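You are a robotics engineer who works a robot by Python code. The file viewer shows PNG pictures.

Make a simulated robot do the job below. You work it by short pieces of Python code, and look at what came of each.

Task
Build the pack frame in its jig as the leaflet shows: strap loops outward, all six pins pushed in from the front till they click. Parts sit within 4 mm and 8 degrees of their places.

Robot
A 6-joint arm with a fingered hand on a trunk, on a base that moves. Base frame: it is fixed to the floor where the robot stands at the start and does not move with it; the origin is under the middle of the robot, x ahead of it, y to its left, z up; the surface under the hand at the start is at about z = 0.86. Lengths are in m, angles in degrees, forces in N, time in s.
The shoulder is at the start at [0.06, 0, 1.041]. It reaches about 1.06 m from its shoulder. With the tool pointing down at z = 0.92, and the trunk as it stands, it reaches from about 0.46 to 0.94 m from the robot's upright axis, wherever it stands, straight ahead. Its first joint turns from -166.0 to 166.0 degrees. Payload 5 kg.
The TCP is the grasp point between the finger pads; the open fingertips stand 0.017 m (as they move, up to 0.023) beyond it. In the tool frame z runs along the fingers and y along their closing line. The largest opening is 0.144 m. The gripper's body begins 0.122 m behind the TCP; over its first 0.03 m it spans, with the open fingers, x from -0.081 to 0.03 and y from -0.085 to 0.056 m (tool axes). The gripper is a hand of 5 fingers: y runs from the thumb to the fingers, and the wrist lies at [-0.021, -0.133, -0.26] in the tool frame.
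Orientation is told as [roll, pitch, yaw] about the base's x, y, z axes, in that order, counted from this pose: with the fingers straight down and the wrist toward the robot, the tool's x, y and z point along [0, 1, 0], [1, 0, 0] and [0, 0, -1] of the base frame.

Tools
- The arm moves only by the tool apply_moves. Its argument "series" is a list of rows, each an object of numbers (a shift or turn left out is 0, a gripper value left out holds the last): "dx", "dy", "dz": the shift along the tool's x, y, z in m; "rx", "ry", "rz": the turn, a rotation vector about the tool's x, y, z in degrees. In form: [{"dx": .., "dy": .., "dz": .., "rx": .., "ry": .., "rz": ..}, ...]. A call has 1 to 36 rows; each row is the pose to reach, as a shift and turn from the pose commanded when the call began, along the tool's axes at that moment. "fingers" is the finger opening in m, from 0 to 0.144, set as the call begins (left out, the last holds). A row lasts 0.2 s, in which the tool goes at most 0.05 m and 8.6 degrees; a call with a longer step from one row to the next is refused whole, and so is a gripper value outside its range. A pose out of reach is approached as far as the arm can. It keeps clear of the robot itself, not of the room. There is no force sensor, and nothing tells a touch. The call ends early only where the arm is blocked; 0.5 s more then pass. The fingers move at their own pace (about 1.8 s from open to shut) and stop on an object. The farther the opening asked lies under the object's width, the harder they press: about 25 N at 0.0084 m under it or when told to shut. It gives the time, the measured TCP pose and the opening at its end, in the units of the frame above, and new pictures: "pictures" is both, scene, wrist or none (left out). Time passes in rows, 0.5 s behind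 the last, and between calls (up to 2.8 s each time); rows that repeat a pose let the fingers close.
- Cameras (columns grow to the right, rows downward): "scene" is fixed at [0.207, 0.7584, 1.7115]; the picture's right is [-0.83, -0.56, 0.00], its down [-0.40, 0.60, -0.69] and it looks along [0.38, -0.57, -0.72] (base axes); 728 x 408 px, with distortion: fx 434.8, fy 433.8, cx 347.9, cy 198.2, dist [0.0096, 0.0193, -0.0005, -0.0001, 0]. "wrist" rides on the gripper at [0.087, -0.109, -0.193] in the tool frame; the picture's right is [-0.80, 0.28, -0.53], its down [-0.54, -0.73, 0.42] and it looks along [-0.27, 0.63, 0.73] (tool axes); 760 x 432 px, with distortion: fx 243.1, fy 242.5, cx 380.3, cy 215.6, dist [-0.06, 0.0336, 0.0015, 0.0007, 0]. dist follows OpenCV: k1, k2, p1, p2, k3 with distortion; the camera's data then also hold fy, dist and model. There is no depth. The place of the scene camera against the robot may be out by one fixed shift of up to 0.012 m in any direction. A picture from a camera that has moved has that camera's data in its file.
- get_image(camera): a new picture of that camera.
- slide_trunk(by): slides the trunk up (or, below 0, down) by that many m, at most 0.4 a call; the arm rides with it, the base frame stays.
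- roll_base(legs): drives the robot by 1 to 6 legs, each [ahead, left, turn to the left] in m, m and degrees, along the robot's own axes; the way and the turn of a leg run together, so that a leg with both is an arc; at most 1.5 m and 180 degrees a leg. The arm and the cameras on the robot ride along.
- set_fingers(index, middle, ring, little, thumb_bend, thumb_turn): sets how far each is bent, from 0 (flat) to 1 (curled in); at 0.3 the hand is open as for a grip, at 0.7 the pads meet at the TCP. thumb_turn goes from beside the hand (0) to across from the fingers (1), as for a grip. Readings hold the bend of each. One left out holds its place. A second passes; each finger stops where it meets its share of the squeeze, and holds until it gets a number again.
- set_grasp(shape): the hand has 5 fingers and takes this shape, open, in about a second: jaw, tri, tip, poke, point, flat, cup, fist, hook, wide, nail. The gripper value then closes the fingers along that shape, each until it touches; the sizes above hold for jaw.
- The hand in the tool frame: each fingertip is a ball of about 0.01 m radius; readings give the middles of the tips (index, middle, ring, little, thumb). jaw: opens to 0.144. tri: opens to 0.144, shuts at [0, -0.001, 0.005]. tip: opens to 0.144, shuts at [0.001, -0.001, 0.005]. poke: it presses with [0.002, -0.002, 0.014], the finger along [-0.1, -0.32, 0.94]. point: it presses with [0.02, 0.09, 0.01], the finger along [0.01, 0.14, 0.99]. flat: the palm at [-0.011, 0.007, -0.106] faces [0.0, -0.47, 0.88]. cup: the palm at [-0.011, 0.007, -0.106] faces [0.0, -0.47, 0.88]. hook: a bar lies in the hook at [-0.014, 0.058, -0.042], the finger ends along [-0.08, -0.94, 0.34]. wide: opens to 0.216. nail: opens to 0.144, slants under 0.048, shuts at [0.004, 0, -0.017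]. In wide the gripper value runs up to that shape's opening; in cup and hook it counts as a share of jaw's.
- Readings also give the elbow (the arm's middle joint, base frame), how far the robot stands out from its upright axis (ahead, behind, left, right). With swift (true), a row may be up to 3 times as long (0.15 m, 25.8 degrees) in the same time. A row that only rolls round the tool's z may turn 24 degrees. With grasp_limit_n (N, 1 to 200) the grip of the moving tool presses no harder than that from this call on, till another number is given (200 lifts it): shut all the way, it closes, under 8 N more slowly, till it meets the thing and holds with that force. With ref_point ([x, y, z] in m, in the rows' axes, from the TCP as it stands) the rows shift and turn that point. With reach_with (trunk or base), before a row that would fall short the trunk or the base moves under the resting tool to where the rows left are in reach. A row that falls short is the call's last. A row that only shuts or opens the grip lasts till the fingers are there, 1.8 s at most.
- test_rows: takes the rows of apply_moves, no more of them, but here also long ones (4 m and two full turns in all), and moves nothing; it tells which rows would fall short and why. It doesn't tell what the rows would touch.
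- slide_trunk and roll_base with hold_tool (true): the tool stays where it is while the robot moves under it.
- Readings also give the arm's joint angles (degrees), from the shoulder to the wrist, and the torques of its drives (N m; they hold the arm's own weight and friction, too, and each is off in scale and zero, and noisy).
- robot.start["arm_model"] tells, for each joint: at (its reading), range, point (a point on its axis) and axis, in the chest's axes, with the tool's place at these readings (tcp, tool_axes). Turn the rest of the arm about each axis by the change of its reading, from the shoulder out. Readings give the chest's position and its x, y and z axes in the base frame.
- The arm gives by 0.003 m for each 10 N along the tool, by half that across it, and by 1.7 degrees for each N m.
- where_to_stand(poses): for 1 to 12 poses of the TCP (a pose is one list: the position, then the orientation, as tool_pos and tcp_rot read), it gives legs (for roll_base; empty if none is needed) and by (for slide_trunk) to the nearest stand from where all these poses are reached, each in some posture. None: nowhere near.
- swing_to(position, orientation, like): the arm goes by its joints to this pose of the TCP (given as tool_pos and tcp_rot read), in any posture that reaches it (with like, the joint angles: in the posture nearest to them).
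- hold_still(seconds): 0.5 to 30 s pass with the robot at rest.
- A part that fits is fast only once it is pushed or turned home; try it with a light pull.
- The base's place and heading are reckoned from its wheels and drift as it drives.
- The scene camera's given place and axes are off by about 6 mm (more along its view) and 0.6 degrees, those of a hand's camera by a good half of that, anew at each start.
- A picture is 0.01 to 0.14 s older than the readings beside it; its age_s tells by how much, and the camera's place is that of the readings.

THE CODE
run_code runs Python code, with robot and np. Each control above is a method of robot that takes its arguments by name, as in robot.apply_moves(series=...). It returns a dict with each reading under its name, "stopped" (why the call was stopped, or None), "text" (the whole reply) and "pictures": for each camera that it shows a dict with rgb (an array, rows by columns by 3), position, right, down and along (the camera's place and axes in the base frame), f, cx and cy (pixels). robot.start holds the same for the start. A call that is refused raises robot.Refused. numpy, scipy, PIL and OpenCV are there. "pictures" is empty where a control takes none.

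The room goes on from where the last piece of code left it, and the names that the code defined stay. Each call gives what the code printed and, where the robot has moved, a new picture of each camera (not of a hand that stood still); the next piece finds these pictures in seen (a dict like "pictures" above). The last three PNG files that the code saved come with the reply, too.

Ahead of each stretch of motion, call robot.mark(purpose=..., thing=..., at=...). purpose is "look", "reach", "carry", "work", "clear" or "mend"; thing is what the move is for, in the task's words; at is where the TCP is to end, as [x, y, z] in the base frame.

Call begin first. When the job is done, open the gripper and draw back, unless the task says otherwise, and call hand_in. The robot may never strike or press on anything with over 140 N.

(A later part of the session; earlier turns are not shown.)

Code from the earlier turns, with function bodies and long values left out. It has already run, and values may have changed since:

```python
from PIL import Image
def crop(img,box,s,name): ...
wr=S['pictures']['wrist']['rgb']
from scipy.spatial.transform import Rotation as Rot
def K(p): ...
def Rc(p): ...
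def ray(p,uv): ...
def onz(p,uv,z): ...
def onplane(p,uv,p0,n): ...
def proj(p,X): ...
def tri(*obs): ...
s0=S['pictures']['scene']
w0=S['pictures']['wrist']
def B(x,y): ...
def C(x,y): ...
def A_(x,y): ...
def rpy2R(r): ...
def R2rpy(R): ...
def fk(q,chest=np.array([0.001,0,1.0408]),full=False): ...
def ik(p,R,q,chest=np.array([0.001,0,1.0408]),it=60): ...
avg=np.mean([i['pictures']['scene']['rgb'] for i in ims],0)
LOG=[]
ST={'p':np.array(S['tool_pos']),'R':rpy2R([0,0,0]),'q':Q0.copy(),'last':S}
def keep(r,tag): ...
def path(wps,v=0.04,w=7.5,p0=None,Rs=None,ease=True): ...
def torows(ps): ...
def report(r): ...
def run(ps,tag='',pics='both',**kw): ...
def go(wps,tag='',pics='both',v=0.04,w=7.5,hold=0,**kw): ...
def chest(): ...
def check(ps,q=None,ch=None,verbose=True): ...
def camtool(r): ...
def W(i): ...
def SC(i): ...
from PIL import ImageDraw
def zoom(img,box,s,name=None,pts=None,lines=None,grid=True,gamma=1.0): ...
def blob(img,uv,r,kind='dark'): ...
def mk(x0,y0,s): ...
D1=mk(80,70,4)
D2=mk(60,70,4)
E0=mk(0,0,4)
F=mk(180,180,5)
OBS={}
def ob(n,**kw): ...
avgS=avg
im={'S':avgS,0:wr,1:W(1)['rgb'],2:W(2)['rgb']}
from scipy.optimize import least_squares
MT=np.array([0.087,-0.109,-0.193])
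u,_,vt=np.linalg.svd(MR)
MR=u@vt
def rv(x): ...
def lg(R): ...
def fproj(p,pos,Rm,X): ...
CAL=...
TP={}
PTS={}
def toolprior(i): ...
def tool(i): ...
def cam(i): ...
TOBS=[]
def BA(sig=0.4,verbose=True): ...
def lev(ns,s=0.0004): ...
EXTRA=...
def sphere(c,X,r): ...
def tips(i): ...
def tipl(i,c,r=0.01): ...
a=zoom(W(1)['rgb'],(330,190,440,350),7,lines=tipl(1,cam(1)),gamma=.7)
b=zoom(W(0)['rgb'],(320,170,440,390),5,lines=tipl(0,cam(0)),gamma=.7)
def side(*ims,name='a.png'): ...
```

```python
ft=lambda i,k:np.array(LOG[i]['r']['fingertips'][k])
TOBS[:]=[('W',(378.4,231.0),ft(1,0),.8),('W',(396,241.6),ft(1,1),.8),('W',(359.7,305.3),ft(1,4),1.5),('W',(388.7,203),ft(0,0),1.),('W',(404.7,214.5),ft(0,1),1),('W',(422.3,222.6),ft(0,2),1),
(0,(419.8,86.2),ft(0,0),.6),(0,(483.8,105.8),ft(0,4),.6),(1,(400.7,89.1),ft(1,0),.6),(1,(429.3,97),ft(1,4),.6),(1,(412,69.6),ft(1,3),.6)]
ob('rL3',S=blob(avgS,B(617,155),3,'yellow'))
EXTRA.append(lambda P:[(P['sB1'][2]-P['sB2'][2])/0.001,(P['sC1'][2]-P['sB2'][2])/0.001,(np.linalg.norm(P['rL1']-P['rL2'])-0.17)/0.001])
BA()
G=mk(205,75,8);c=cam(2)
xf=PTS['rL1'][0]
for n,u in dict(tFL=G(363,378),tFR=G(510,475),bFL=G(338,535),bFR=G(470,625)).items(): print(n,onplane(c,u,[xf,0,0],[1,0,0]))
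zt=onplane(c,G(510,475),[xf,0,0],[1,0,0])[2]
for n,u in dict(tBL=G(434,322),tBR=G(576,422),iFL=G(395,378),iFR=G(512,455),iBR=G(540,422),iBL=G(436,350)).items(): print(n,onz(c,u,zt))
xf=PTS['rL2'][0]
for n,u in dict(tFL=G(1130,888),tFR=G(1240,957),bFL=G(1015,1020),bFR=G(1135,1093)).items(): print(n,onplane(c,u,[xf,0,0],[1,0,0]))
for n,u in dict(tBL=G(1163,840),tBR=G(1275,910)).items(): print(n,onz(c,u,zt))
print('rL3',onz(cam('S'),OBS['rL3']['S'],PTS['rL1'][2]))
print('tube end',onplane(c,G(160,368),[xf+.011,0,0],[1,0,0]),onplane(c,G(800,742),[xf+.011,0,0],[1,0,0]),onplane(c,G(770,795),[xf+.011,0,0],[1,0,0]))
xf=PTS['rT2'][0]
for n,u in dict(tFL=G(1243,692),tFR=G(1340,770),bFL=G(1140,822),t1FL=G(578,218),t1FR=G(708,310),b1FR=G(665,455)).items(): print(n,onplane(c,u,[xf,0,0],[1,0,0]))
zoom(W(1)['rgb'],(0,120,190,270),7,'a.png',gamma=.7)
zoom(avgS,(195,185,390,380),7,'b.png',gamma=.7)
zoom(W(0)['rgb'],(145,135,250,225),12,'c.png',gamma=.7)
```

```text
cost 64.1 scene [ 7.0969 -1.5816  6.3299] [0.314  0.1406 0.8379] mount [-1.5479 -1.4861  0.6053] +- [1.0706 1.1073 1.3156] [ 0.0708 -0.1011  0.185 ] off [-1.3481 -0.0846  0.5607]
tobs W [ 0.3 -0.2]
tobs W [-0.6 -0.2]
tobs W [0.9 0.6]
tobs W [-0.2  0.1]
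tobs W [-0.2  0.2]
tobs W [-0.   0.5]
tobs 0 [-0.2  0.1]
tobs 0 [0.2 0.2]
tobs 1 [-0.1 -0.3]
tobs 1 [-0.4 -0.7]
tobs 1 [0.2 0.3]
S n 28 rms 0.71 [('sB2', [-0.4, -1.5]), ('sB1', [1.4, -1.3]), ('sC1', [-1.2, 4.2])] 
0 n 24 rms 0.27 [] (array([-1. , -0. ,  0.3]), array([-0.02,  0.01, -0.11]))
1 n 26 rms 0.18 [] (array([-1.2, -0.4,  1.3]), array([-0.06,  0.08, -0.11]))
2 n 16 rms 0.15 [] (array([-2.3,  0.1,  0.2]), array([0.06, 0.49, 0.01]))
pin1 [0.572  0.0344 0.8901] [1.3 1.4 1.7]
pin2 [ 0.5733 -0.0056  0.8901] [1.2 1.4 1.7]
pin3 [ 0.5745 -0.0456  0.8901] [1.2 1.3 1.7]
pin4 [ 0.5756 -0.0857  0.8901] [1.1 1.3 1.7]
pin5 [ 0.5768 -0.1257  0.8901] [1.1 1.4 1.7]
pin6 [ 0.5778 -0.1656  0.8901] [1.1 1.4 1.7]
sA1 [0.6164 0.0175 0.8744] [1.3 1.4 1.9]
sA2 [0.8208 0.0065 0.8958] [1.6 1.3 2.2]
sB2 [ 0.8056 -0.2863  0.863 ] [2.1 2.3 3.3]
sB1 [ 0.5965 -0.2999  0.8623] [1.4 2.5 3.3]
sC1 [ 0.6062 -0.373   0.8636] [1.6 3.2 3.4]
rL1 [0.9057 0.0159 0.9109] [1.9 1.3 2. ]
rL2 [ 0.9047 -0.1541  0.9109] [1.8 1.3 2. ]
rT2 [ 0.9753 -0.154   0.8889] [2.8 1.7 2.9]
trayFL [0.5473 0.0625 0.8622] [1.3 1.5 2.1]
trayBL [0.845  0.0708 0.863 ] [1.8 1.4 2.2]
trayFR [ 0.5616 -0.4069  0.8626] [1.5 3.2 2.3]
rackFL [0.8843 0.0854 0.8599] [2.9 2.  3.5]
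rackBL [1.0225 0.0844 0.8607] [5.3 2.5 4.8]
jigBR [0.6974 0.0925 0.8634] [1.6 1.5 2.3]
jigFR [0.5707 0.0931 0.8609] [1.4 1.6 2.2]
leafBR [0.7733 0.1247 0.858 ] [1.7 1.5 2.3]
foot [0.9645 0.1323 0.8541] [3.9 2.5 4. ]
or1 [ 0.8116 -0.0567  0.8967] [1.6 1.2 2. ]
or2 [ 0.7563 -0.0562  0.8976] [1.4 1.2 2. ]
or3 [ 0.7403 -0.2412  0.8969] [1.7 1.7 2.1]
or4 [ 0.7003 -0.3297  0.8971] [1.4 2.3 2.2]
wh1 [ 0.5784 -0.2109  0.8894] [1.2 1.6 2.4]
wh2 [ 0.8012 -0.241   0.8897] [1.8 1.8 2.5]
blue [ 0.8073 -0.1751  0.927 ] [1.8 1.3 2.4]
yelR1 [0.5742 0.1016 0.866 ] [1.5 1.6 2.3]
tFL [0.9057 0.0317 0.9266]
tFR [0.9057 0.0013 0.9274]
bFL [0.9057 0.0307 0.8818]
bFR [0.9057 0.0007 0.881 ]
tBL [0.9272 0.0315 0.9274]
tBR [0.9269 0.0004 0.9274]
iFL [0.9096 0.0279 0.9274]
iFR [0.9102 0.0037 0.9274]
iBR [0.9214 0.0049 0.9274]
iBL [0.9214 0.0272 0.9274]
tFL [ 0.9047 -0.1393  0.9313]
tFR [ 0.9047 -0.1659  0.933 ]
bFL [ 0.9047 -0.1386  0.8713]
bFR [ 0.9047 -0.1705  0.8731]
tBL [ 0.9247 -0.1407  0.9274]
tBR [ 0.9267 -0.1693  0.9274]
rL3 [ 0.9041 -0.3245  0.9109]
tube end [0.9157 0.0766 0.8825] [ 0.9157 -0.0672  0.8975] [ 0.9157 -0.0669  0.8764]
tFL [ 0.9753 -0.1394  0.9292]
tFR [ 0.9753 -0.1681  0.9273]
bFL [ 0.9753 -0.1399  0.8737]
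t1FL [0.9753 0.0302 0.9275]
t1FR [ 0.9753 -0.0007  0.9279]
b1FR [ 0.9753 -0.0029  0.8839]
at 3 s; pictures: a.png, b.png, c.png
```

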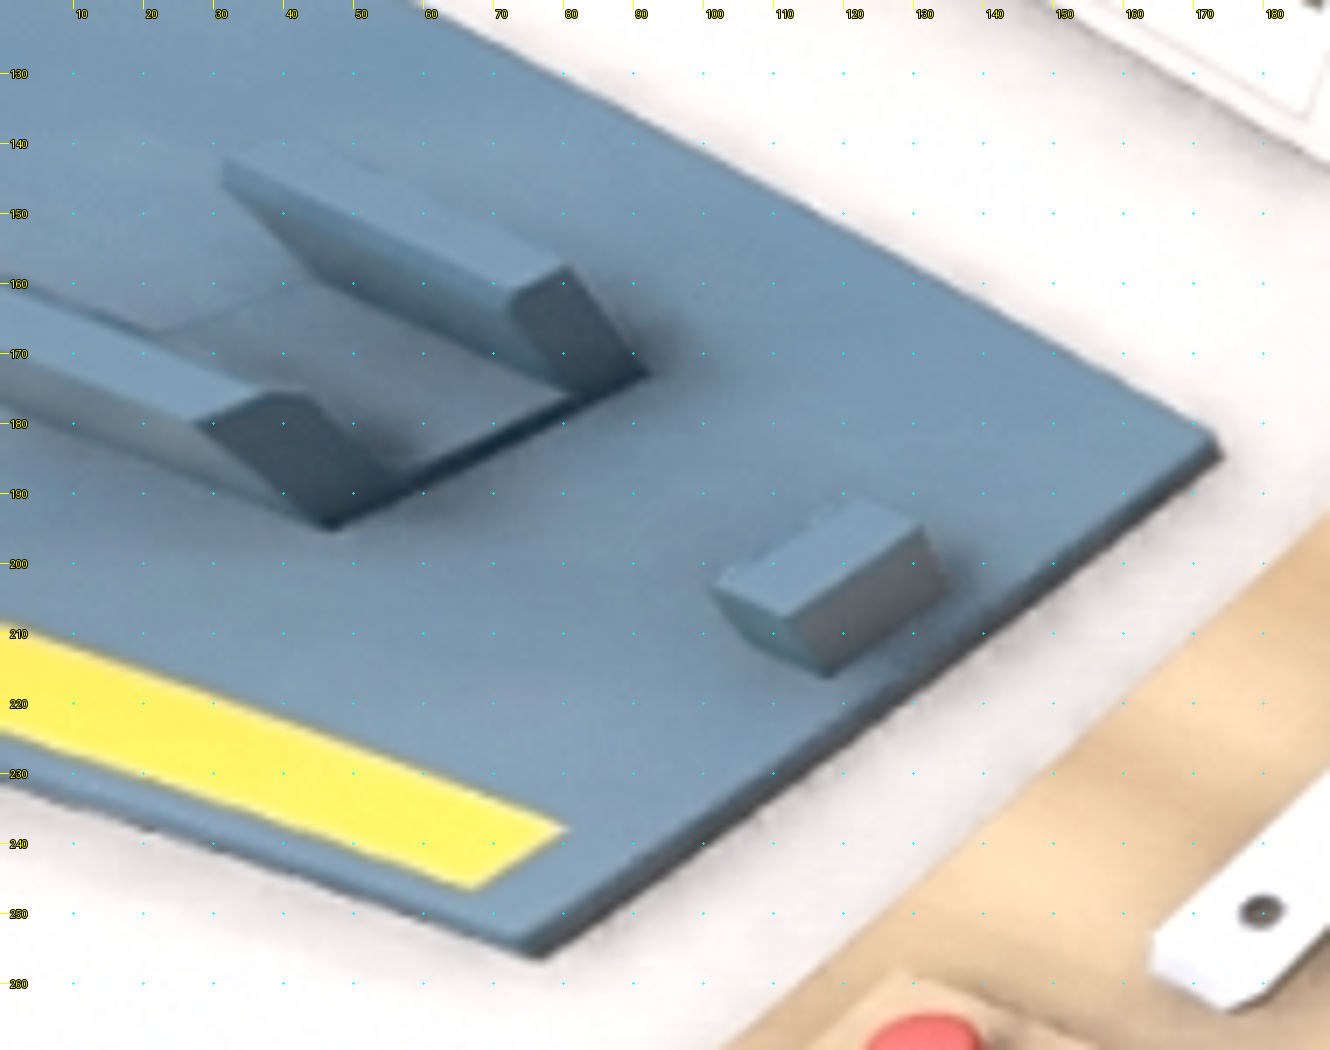

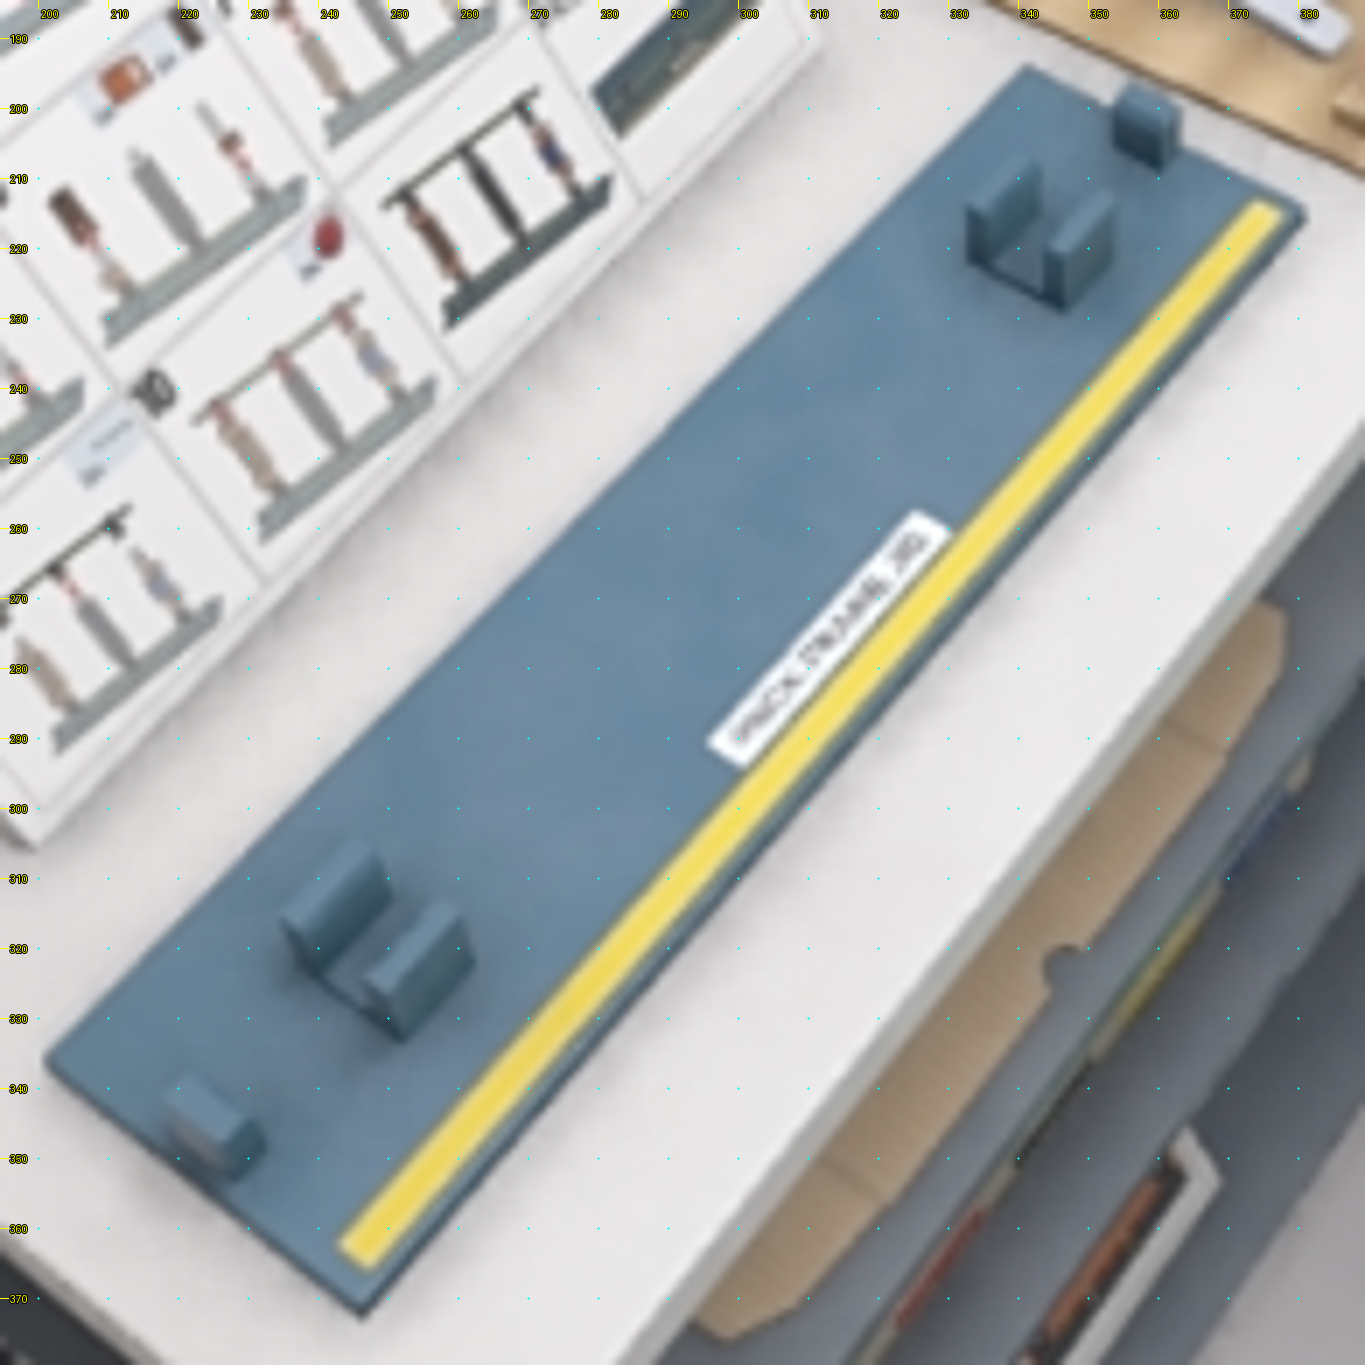

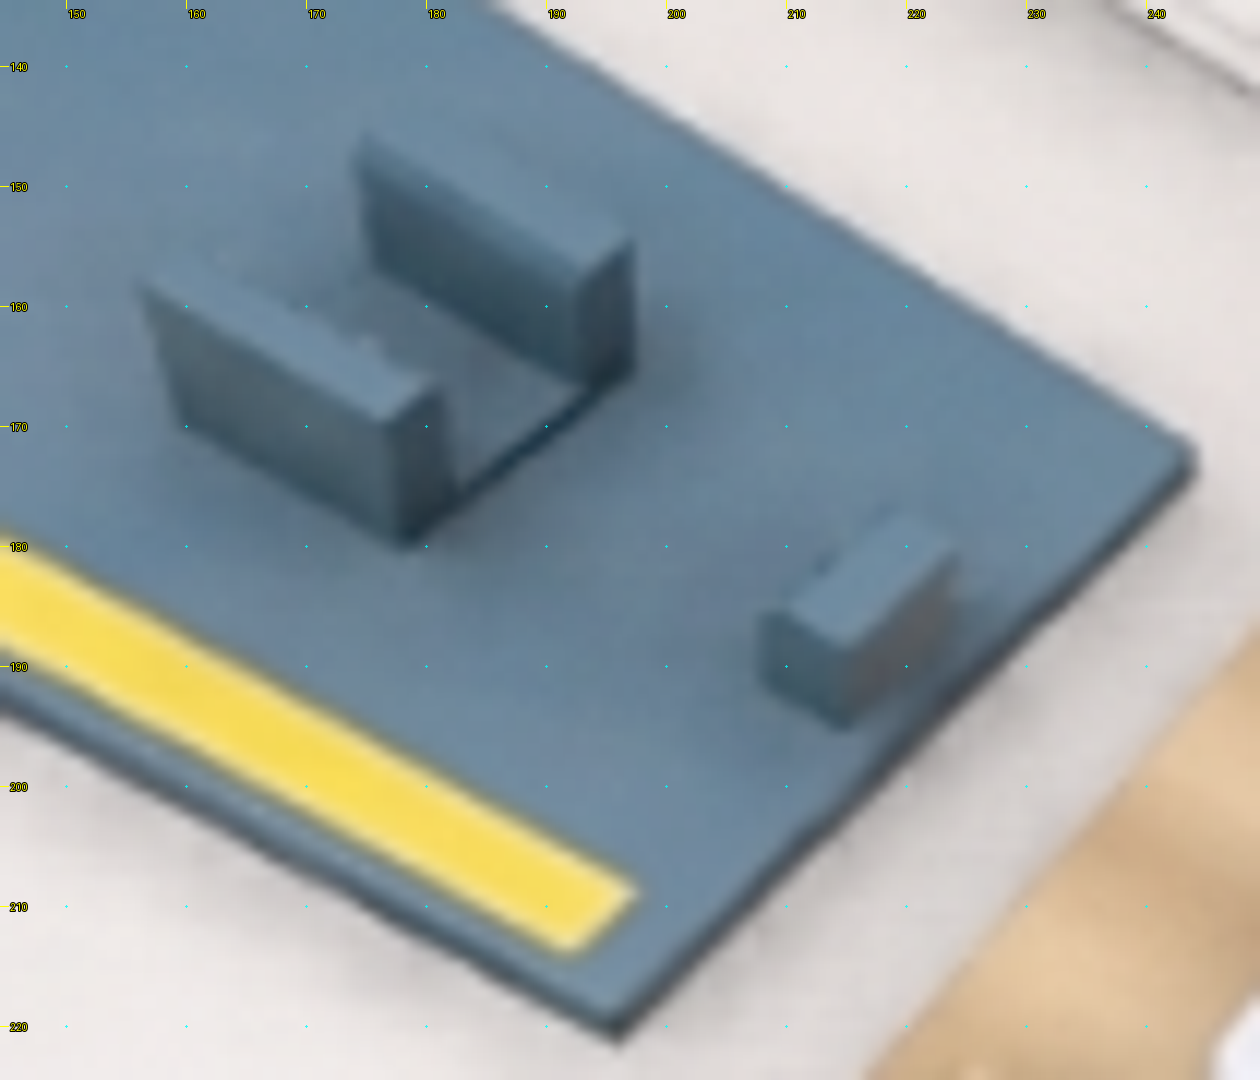

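```python
a=mk(0,120,7);b=mk(195,185,7);c_=mk(145,135,12)
for n in('sB1','sC1','sB2'): OBS[n].pop('S')
EXTRA.pop();EXTRA.append(lambda P:[(np.linalg.norm(P['rL1']-P['rL2'])-0.17)/0.001])
for n in('jigBR','jigFR','yelR1'): OBS.pop(n)
ob('cFRb',w1=a(330,531),w0=c_(402,551),S=b(1115,265));ob('cBRb',w1=a(651,374),w0=c_(637,376));ob('cFRt',w1=a(194,426),w0=c_(384,421),S=b(1114,192));ob('cBRt',w1=a(570,265),w0=c_(635,238))
ob('cFLb',w0=c_(180,425),S=b(1063,315))
ob('stFRb',w1=a(828,678),w0=c_(845,731));ob('stFRt',w1=a(785,617),w0=c_(843,641));ob('stBRt',w1=a(920,523),w0=c_(957,553))
ob('yRB',w1=a(570,829),w0=c_(640,892),S=b(1257,200));ob('yRF',w1=a(470,890),w0=c_(570,957),S=b(1284,213))
ob('jBRt',w1=a(1212,435),w0=c_(1198,447),S=b(1027,64));ob('jFRb',w1=a(540,961),w0=c_(617,1047),S=b(1307,219))
ob('labRB',w0=E0(332,534),S=b(917,510));ob('labRF',w0=E0(286,556),S=b(953,531))
EXTRA.append(lev(['cFRb','cBRb','cFLb','stFRb','yRB','yRF','jBRt','labRB','labRF'],0.0006))
BA(verbose=False)
for n in list(OBS)[-14:]: print(n,PTS.get(n))
zj=PTS['yRB'][2];cS=cam('S')
for n,u in dict(lFLb=b(402,1043),lFRb=b(477,963),yLB=b(337,1245),yLF=b(369,1271),jBL=b(44,1060),labLB=b(707,741),labLF=b(744,770),rBLb=b(968,262),stLFLb=b(233,1182),stLFRb=b(267,1143)).items(): print(n,onz(cS,u,zj))
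for n,u in dict(inF=a(395,478),inB=a(578,394)).items(): print(n,onplane(cam(1),u,PTS['cFRb'],[0,1,0]))
for n,u in dict(inF=c_(458,485),inB=c_(578,385),topF=c_(420,390),topF2=c_(443,392),topB=c_(592,265),topB2=c_(577,280)).items(): print(n,onplane(cam(0),u,PTS['cFRb'],[0,1,0]))
for n in ['rL1','rL2','rT2','sA1','sA2','sB2','pin1','pin6']: print(n,PTS[n])
```

```text
cost 31.8 scene [ 7.374  -2.7166  6.7347] [0.3679 0.1359 0.8327] mount [-1.5893 -1.7088  0.7623] +- [1.046  1.0964 1.275 ] [ 0.0129 -0.103   0.1667] off [-1.3485 -0.0829  0.5601]
tobs W [ 0.3 -0.2]
tobs W [-0.6 -0.2]
tobs W [0.9 0.6]
tobs W [-0.2  0.2]
tobs W [-0.2  0.3]
tobs W [-0.   0.5]
tobs 0 [-0.2  0. ]
tobs 0 [0.2 0.1]
tobs 1 [-0.2 -0.3]
tobs 1 [-0.4 -0.7]
tobs 1 [0.2 0.3]
S n 31 rms 0.23 [] 
0 n 35 rms 0.19 [] (array([-1. , -0. ,  0.4]), array([-0.02,  0.02, -0.1 ]))
1 n 33 rms 0.15 [] (array([-1.1, -0.4,  1.1]), array([-0.06,  0.07, -0.11]))
2 n 16 rms 0.15 [] (array([-2.3,  0.1,  0.2]), array([ 0.07,  0.49, -0.01]))
cFRb [0.6129 0.157  0.8643]
cBRb [0.6563 0.1563 0.8646]
cFRt [0.6121 0.1552 0.8997]
cBRt [0.6555 0.1551 0.8998]
cFLb [0.6133 0.1878 0.8644]
stFRb [0.6225 0.0989 0.8647]
stFRt [0.6227 0.0994 0.8891]
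stBRt [0.6457 0.099  0.8893]
yRB [0.586  0.1021 0.8647]
yRF [0.5736 0.1024 0.8648]
jBRt [0.6974 0.0927 0.8646]
jFRb [0.5688 0.0924 0.8559]
labRB [0.606  0.287  0.8646]
labRF [0.5909 0.2862 0.8644]
lFLb [0.6162 0.5288 0.8647]
lFRb [0.6153 0.497  0.8647]
yLB [0.5891 0.5839 0.8647]
yLF [0.5764 0.5842 0.8647]
jBL [0.6997 0.5927 0.8647]
labLB [0.6071 0.3976 0.8647]
labLF [0.5907 0.3991 0.8647]
rBLb [0.6566 0.1875 0.8647]
stLFLb [0.6267 0.5875 0.8647]
stLFRb [0.627  0.5736 0.8647]
inF [0.6227 0.157  0.8691]
inB [0.647 0.157 0.868]
inF [0.6233 0.157  0.8699]
inB [0.6458 0.157  0.8714]
topF [0.6194 0.157  0.8979]
topF2 [0.6229 0.157  0.8937]
topB [0.6498 0.157  0.8971]
topB2 [0.6469 0.157  0.8962]
rL1 [0.9057 0.0159 0.9112]
rL2 [ 0.9047 -0.154   0.9113]
rT2 [ 0.9753 -0.1539  0.8891]
sA1 [0.6165 0.0174 0.8744]
sA2 [0.8208 0.0065 0.896 ]
sB2 [ 0.8009 -0.2813  0.8735]
pin1 [0.5722 0.0343 0.89  ]
pin6 [ 0.5781 -0.1657  0.89  ]
at 3 s; pictures: none, as the robot has not moved
```

```python
ST['p']=ST['p']+CAL['off']
for l in LOG: l['cmd']=(l['cmd'][0]+CAL['off'],l['cmd'][1])
CAL['off']=np.zeros(3)
Rg=rpy2R([0,0,-0.3])
check(path([([0.9157,-0.154,0.975],Rg),([0.9157,-0.154,0.915],Rg)]))
print(robot.test_rows(series=torows([(np.array([0.9157,-0.154,0.915]),Rg)]))['text'])
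robot.mark(purpose='reach',thing='lower rail',at=[0.916,-0.154,0.917])
r=keep(robot.set_grasp(shape='tri'),'tri');print(r['fingertips'],r['bend'])
r=go([([0.87,-0.16,1.01],Rg),([0.9157,-0.154,0.975],Rg)],'overrail',fingers=0.046);print(r['fingertips'],r['bend'])
i=len(LOG)-1
zoom(W(i)['rgb'],(130,60,450,340),4,'a.png',lines=tipl(i,cam(i)),gamma=.7)
```

```text
n 8 maxerr 0.0 maxstep [ 2. 11.  0. 18.  4.  9.  2.] end [ 14.  62.   0.  33.  -5.  57. -33.]
every row is in reach
fingertips at the last pose, as now bent (base frame): [[0.955, -0.147, 0.91], [0.955, -0.17, 0.911], [0.956, -0.194, 0.916], [0.959, -0.215, 0.933], [0.874, -0.154, 0.912]]
[[0.0121, 0.0806, 0.0051], [-0.0122, 0.0813, 0.0063], [-0.036, -0.0109, -0.0718], [-0.0525, -0.0127, -0.0816], [-0.0002, -0.0813, 0.0032]] [0.3, 0.31, 0.92, 0.94, 0.33, 0.98]
#4 t=6.2 stop=None pos=[0.9166, -0.1536, 0.975] rot=[0.0, 0.1, 0.1] err_mm=[0.9 0.4 0. ] err_deg=[0.  0.1 0.4] open=0.047 q=[13.6, 65.5, 0.0, 18.1, -10.3, 71.1, -35.3] tq=[-0.32, -39.85, 0.68, -17.53, 0.51, -1.61, -0.08] chest=[0.0017, -0.0004, 1.0407]
[[0.0117, 0.0309, 0.0049], [-0.0127, 0.0333, 0.0045], [-0.0344, -0.0101, -0.0791], [-0.0505, -0.012, -0.0884], [-0.0003, -0.0341, 0.0036]] [0.58, 0.57, 0.95, 0.97, 0.57, 1.0]
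at 6 s; pictures: scene, wrist, a.png
```

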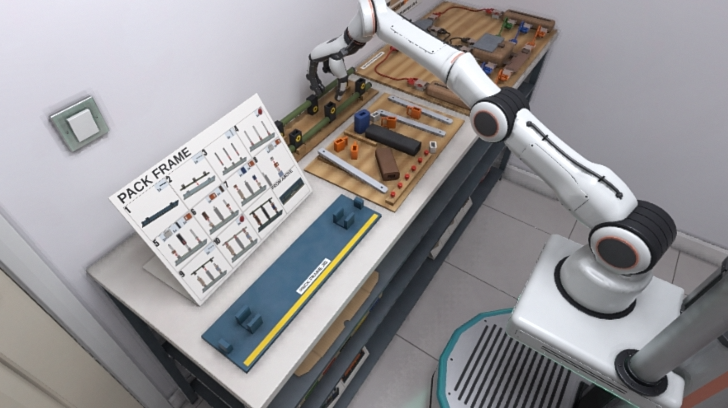

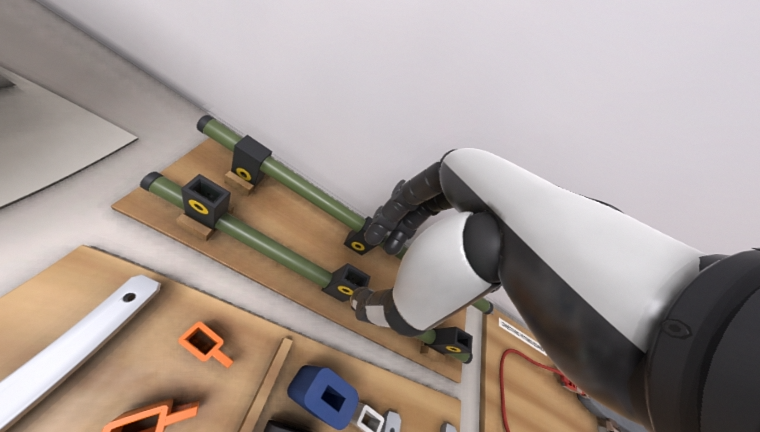

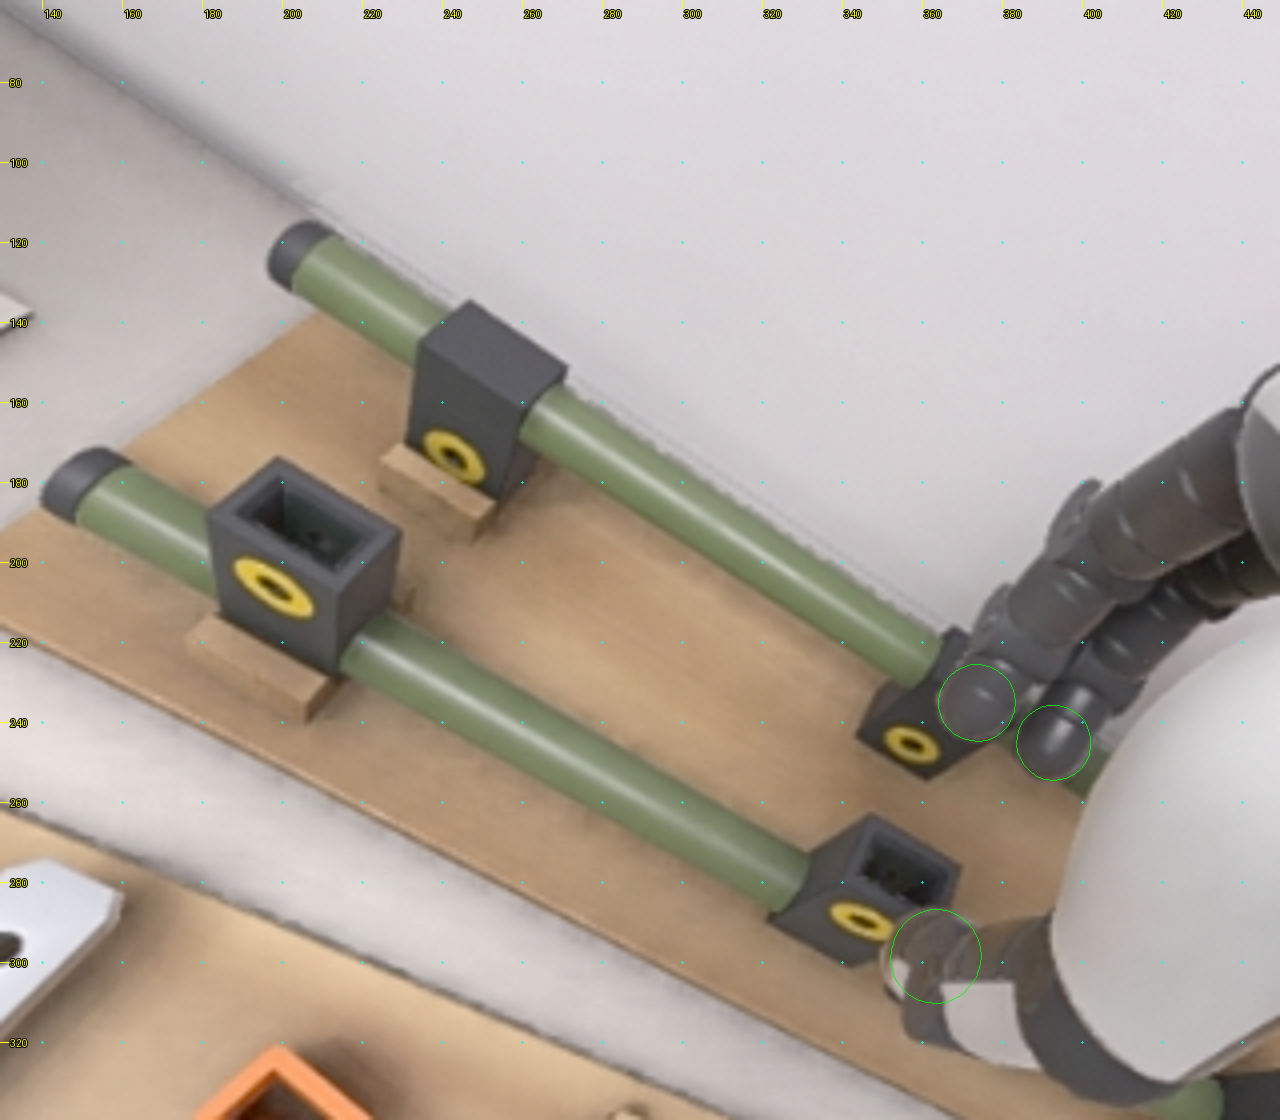

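```python
g=mk(130,60,4);w4=W(4)['rgb']
ob('rL1',w4=blob(w4,g(273,587),12,'yellow'));ob('rL2',w4=g(863,920));ob('rT2',w4=blob(w4,g(911,745),8,'yellow'));ob('rL3',w4=blob(w4,(453.5,349),8,'yellow'))
ob('rT1',w4=g(454,457),w2=G(600,391))
ob('sA2',w4=blob(w4,(129,297),9));ob('trayBL',w4=(84,245));ob('foot',w4=g(34,315));ob('rackFL',w4=(111,207))
ob('k1BL',w4=g(277,457),w2=G(434,322));ob('k1BR',w4=g(402,534),w2=G(576,422));ob('k1FL',w4=g(205,513),w2=G(363,378));ob('k1FR',w4=g(333,592),w2=G(510,475))
ob('k2BL',w4=g(870,814));ob('k2BR',w4=g(961,866),w2=G(1275,910));ob('k2bFL',w4=g(768,918),w2=G(1015,1020))
ob('t1BL',w4=g(470,299),w2=G(636,169));ob('t1BR',w4=g(568,367),w2=G(761,262));ob('t2bFL',w4=g(857,735),w2=G(1140,822))
ob('or1',w4=(202.5,340));ob('blue',w4=(333.5,398));ob('wh2',w4=(371.5,420))
EXTRA.append(lev(['rL1','rL2','rL3']))
BA(verbose=False)
for n in ['rL1','rL2','rL3','rT1','rT2','k1BL','k1BR','k1FL','k1FR','k2BR','k2bFL','t1BL','t1BR','t2bFL','sA2','or1','blue','wh2','cFRb']: print(n,PTS[n])
print(onz(cam(4),OBS['k2BL'][4],PTS['k1BL'][2]))
```

```text
cost 40.6 scene [ 9.889  -1.1034  6.1668] [0.3527 0.0853 0.6336] mount [-0.9545 -1.5942  0.756 ] +- [0.9331 0.9928 1.2215] [-0.031  -0.1105  0.3744] off [ 0.0427  0.1205 -0.0247]
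tobs W [ 0.3 -0.1]
tobs W [-0.6 -0.2]
tobs W [1.2 0.8]
tobs W [-0.3  0.2]
tobs W [-0.3  0.2]
tobs W [-0.2  0.4]
tobs 0 [-0.2  0.1]
tobs 0 [ 0.3 -0. ]
tobs 1 [-0.2 -0.3]
tobs 1 [-0.4 -0.7]
tobs 1 [0.1 0.3]
S n 32 rms 0.24 [] 
0 n 35 rms 0.2 [] (array([ 0.4,  0.2, -0.2]), array([-0.02,  0.02, -0.09]))
1 n 33 rms 0.17 [] (array([ 0.2, -0.5,  0.6]), array([-0.1 ,  0.07, -0.09]))
2 n 26 rms 0.18 [] (array([-0.9, -0.1, -0.2]), array([0.01, 0.5 , 0.05]))
4 n 21 rms 0.12 [] (array([ 0.4,  0.9, -0.3]), array([0.  , 0.04, 0.16]))
rL1 [0.9056 0.0152 0.912 ]
rL2 [ 0.9042 -0.1545  0.912 ]
rL3 [ 0.902  -0.3251  0.912 ]
rT1 [0.9782 0.0148 0.8871]
rT2 [ 0.975  -0.1547  0.8898]
k1BL [0.9269 0.0303 0.9288]
k1BR [ 0.9258 -0.0015  0.9296]
k1FL [0.9074 0.0319 0.926 ]
k1FR [ 0.9043 -0.      0.9301]
k2BR [ 0.9245 -0.1694  0.9303]
k2bFL [ 0.9063 -0.1395  0.87  ]
t1BL [1.0012 0.0306 0.9266]
t1BR [ 0.9991 -0.0015  0.928 ]
t2bFL [ 0.9777 -0.1406  0.8717]
sA2 [0.8211 0.006  0.8966]
or1 [ 0.8125 -0.0577  0.8966]
blue [ 0.8079 -0.1759  0.9269]
wh2 [ 0.8023 -0.2427  0.8888]
cFRb [0.6141 0.157  0.8643]
[ 0.925  -0.1389  0.9288]
at 6 s; pictures: none, as the robot has not moved
```

```python
Rg=rpy2R([0,0,-0.8])
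go([([0.9148,-0.1548,0.9195],Rg)],'down',pics='none',v=0.025)
r=go([(ST['p'],Rg)],'grip',fingers=0.0,pics='wrist');print(r['fingertips'],r['bend']);LOG[-1]['contact']=True
robot.mark(purpose='carry',thing='lower rail',at=[0.636,0.343,0.917])
r=go([([0.9148,-0.1548,0.95],Rg,0.015),([0.88,-0.155,0.995],Rg)],'lift');print(r['fingertips'],r['bend'])
i=len(LOG)-1
zoom(W(i)['rgb'],(100,130,520,400),3.5,'a.png',lines=tipl(i,cam(i)),gamma=.7)
```

```text
#5 t=7.5 stop=None pos=[0.9145, -0.1551, 0.9198] rot=[0.0, -0.1, -1.0] err_mm=[-0.3 -0.3  0.3] err_deg=[-0.  -0.1 -0.2] open=0.0471 q=[13.6, 60.5, 0.0, 34.9, -4.9, 56.7, -32.0] tq=[-0.37, -38.86, 0.85, -17.75, 0.44, -1.88, -0.07] chest=[0.0015, -0.0004, 1.0407]
#6 t=9.2 stop=None pos=[0.9146, -0.1551, 0.9194] rot=[0.0, 0.0, -1.0] err_mm=[-0.2 -0.3 -0.1] err_deg=[ 0.   0.  -0.2] open=0.0196 q=[13.6, 60.7, 0.0, 34.5, -5.1, 57.0, -32.0] tq=[-0.77, -39.72, 0.62, -18.11, 0.57, -1.82, 0.0] chest=[0.0018, -0.0004, 1.0407]
[[0.0123, 0.0182, 0.0052], [-0.0119, 0.0178, 0.0046], [-0.0344, -0.0101, -0.0791], [-0.0516, -0.0117, -0.089], [0.0002, -0.0205, 0.0039]] [0.66, 0.66, 0.95, 0.97, 0.64, 1.0]
#7 t=10.7 stop=None pos=[0.8799, -0.1563, 0.995] rot=[0.0, -0.1, -1.0] err_mm=[-0.1 -1.3  0. ] err_deg=[-0.  -0.1 -0.2] open=0.0171 q=[14.3, 49.3, 0.0, 44.1, -5.5, 59.1, -33.2] tq=[-0.48, -39.26, 0.6, -19.12, 0.52, -1.92, -0.15] chest=[0.0017, -0.0005, 1.0407]
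[[0.0114, 0.0172, 0.0044], [-0.0121, 0.0172, 0.0055], [-0.0355, -0.0065, -0.0922], [-0.0523, -0.0075, -0.0997], [-0.0005, -0.0201, 0.0036]] [0.66, 0.66, 1.0, 1.0, 0.65, 1.0]
at 11 s; pictures: scene, wrist, a.png
```

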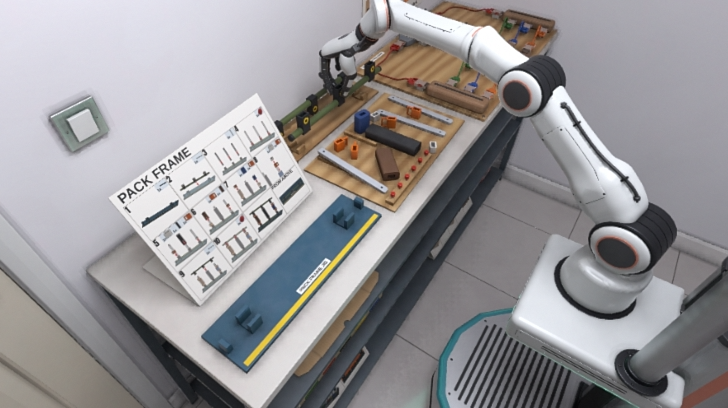

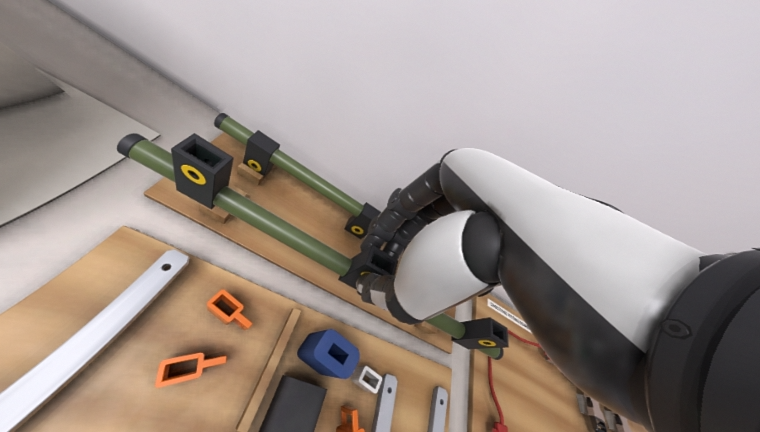

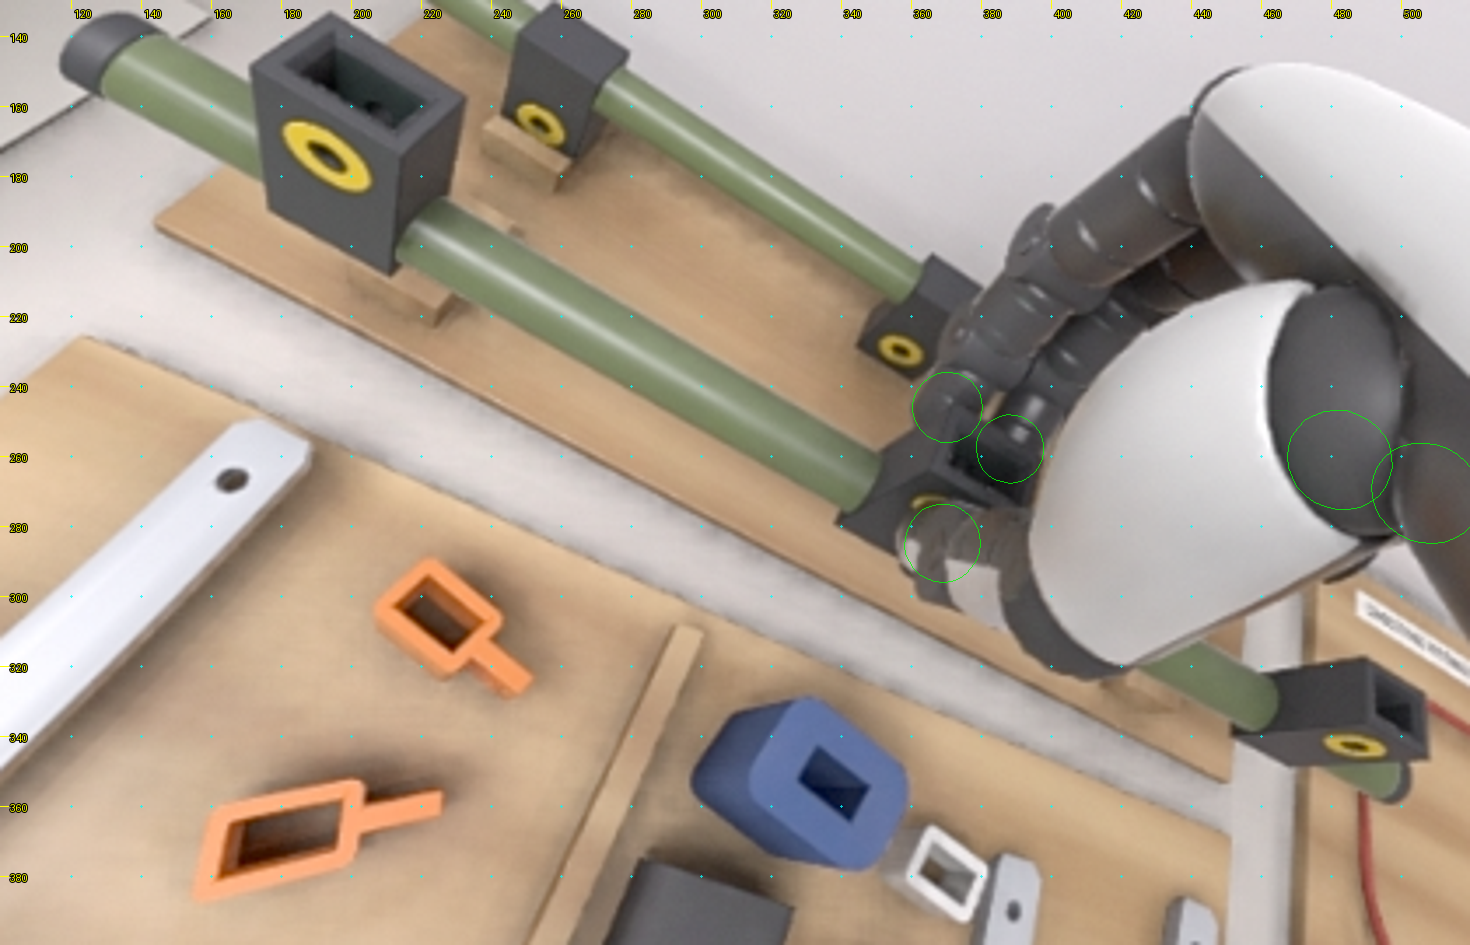

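```python
Rg=rpy2R([0,0,-0.5])
check(path([([0.70,-0.10,1.02],Rg),([0.645,0.18,1.02],Rg),([0.637,0.3425,0.975],Rg)]))
r=go([([0.71,-0.11,1.02],Rg),([0.66,0.0,1.02],Rg),([0.645,0.20,1.02],Rg)],'carry1')
r=go([([0.637,0.3425,0.965],Rg)],'overjig')
zoom(W(8)['rgb'],(0,0,480,432),3,'a.png',gamma=.8)
zoom(W(9)['rgb'],(0,0,540,432),2.8,'b.png',gamma=.8)
```

```text
n 18 maxerr 0.0 maxstep [ 5.  8.  0. 13.  5.  5.  8.] end [-36.  20.   0.  94. -46.  47.  45.]
#8 t=14.6 stop=None pos=[0.6435, 0.1981, 1.0211] rot=[0.2, 0.1, -0.5] err_mm=[-1.5 -1.9  1.1] err_deg=[ 0.2  0.1 -0. ] open=0.0164 q=[-21.5, 7.4, 0.0, 102.7, -33.0, 43.0, 24.7] tq=[-0.24, -23.58, 0.64, -18.14, -0.82, -2.16, -0.06] chest=[0.0014, 0.0007, 1.0401]
#9 t=16.1 stop=None pos=[0.6346, 0.3397, 0.9655] rot=[0.0, 0.1, -0.6] err_mm=[-2.4 -2.8  0.5] err_deg=[ 0.   0.1 -0.1] open=0.0183 q=[-35.9, 19.4, 0.0, 95.1, -46.2, 46.1, 46.2] tq=[0.35, -27.93, 0.72, -17.59, -1.26, -1.67, -0.04] chest=[0.0015, 0.0012, 1.0401]
at 16 s; pictures: scene, wrist, a.png, b.png
```

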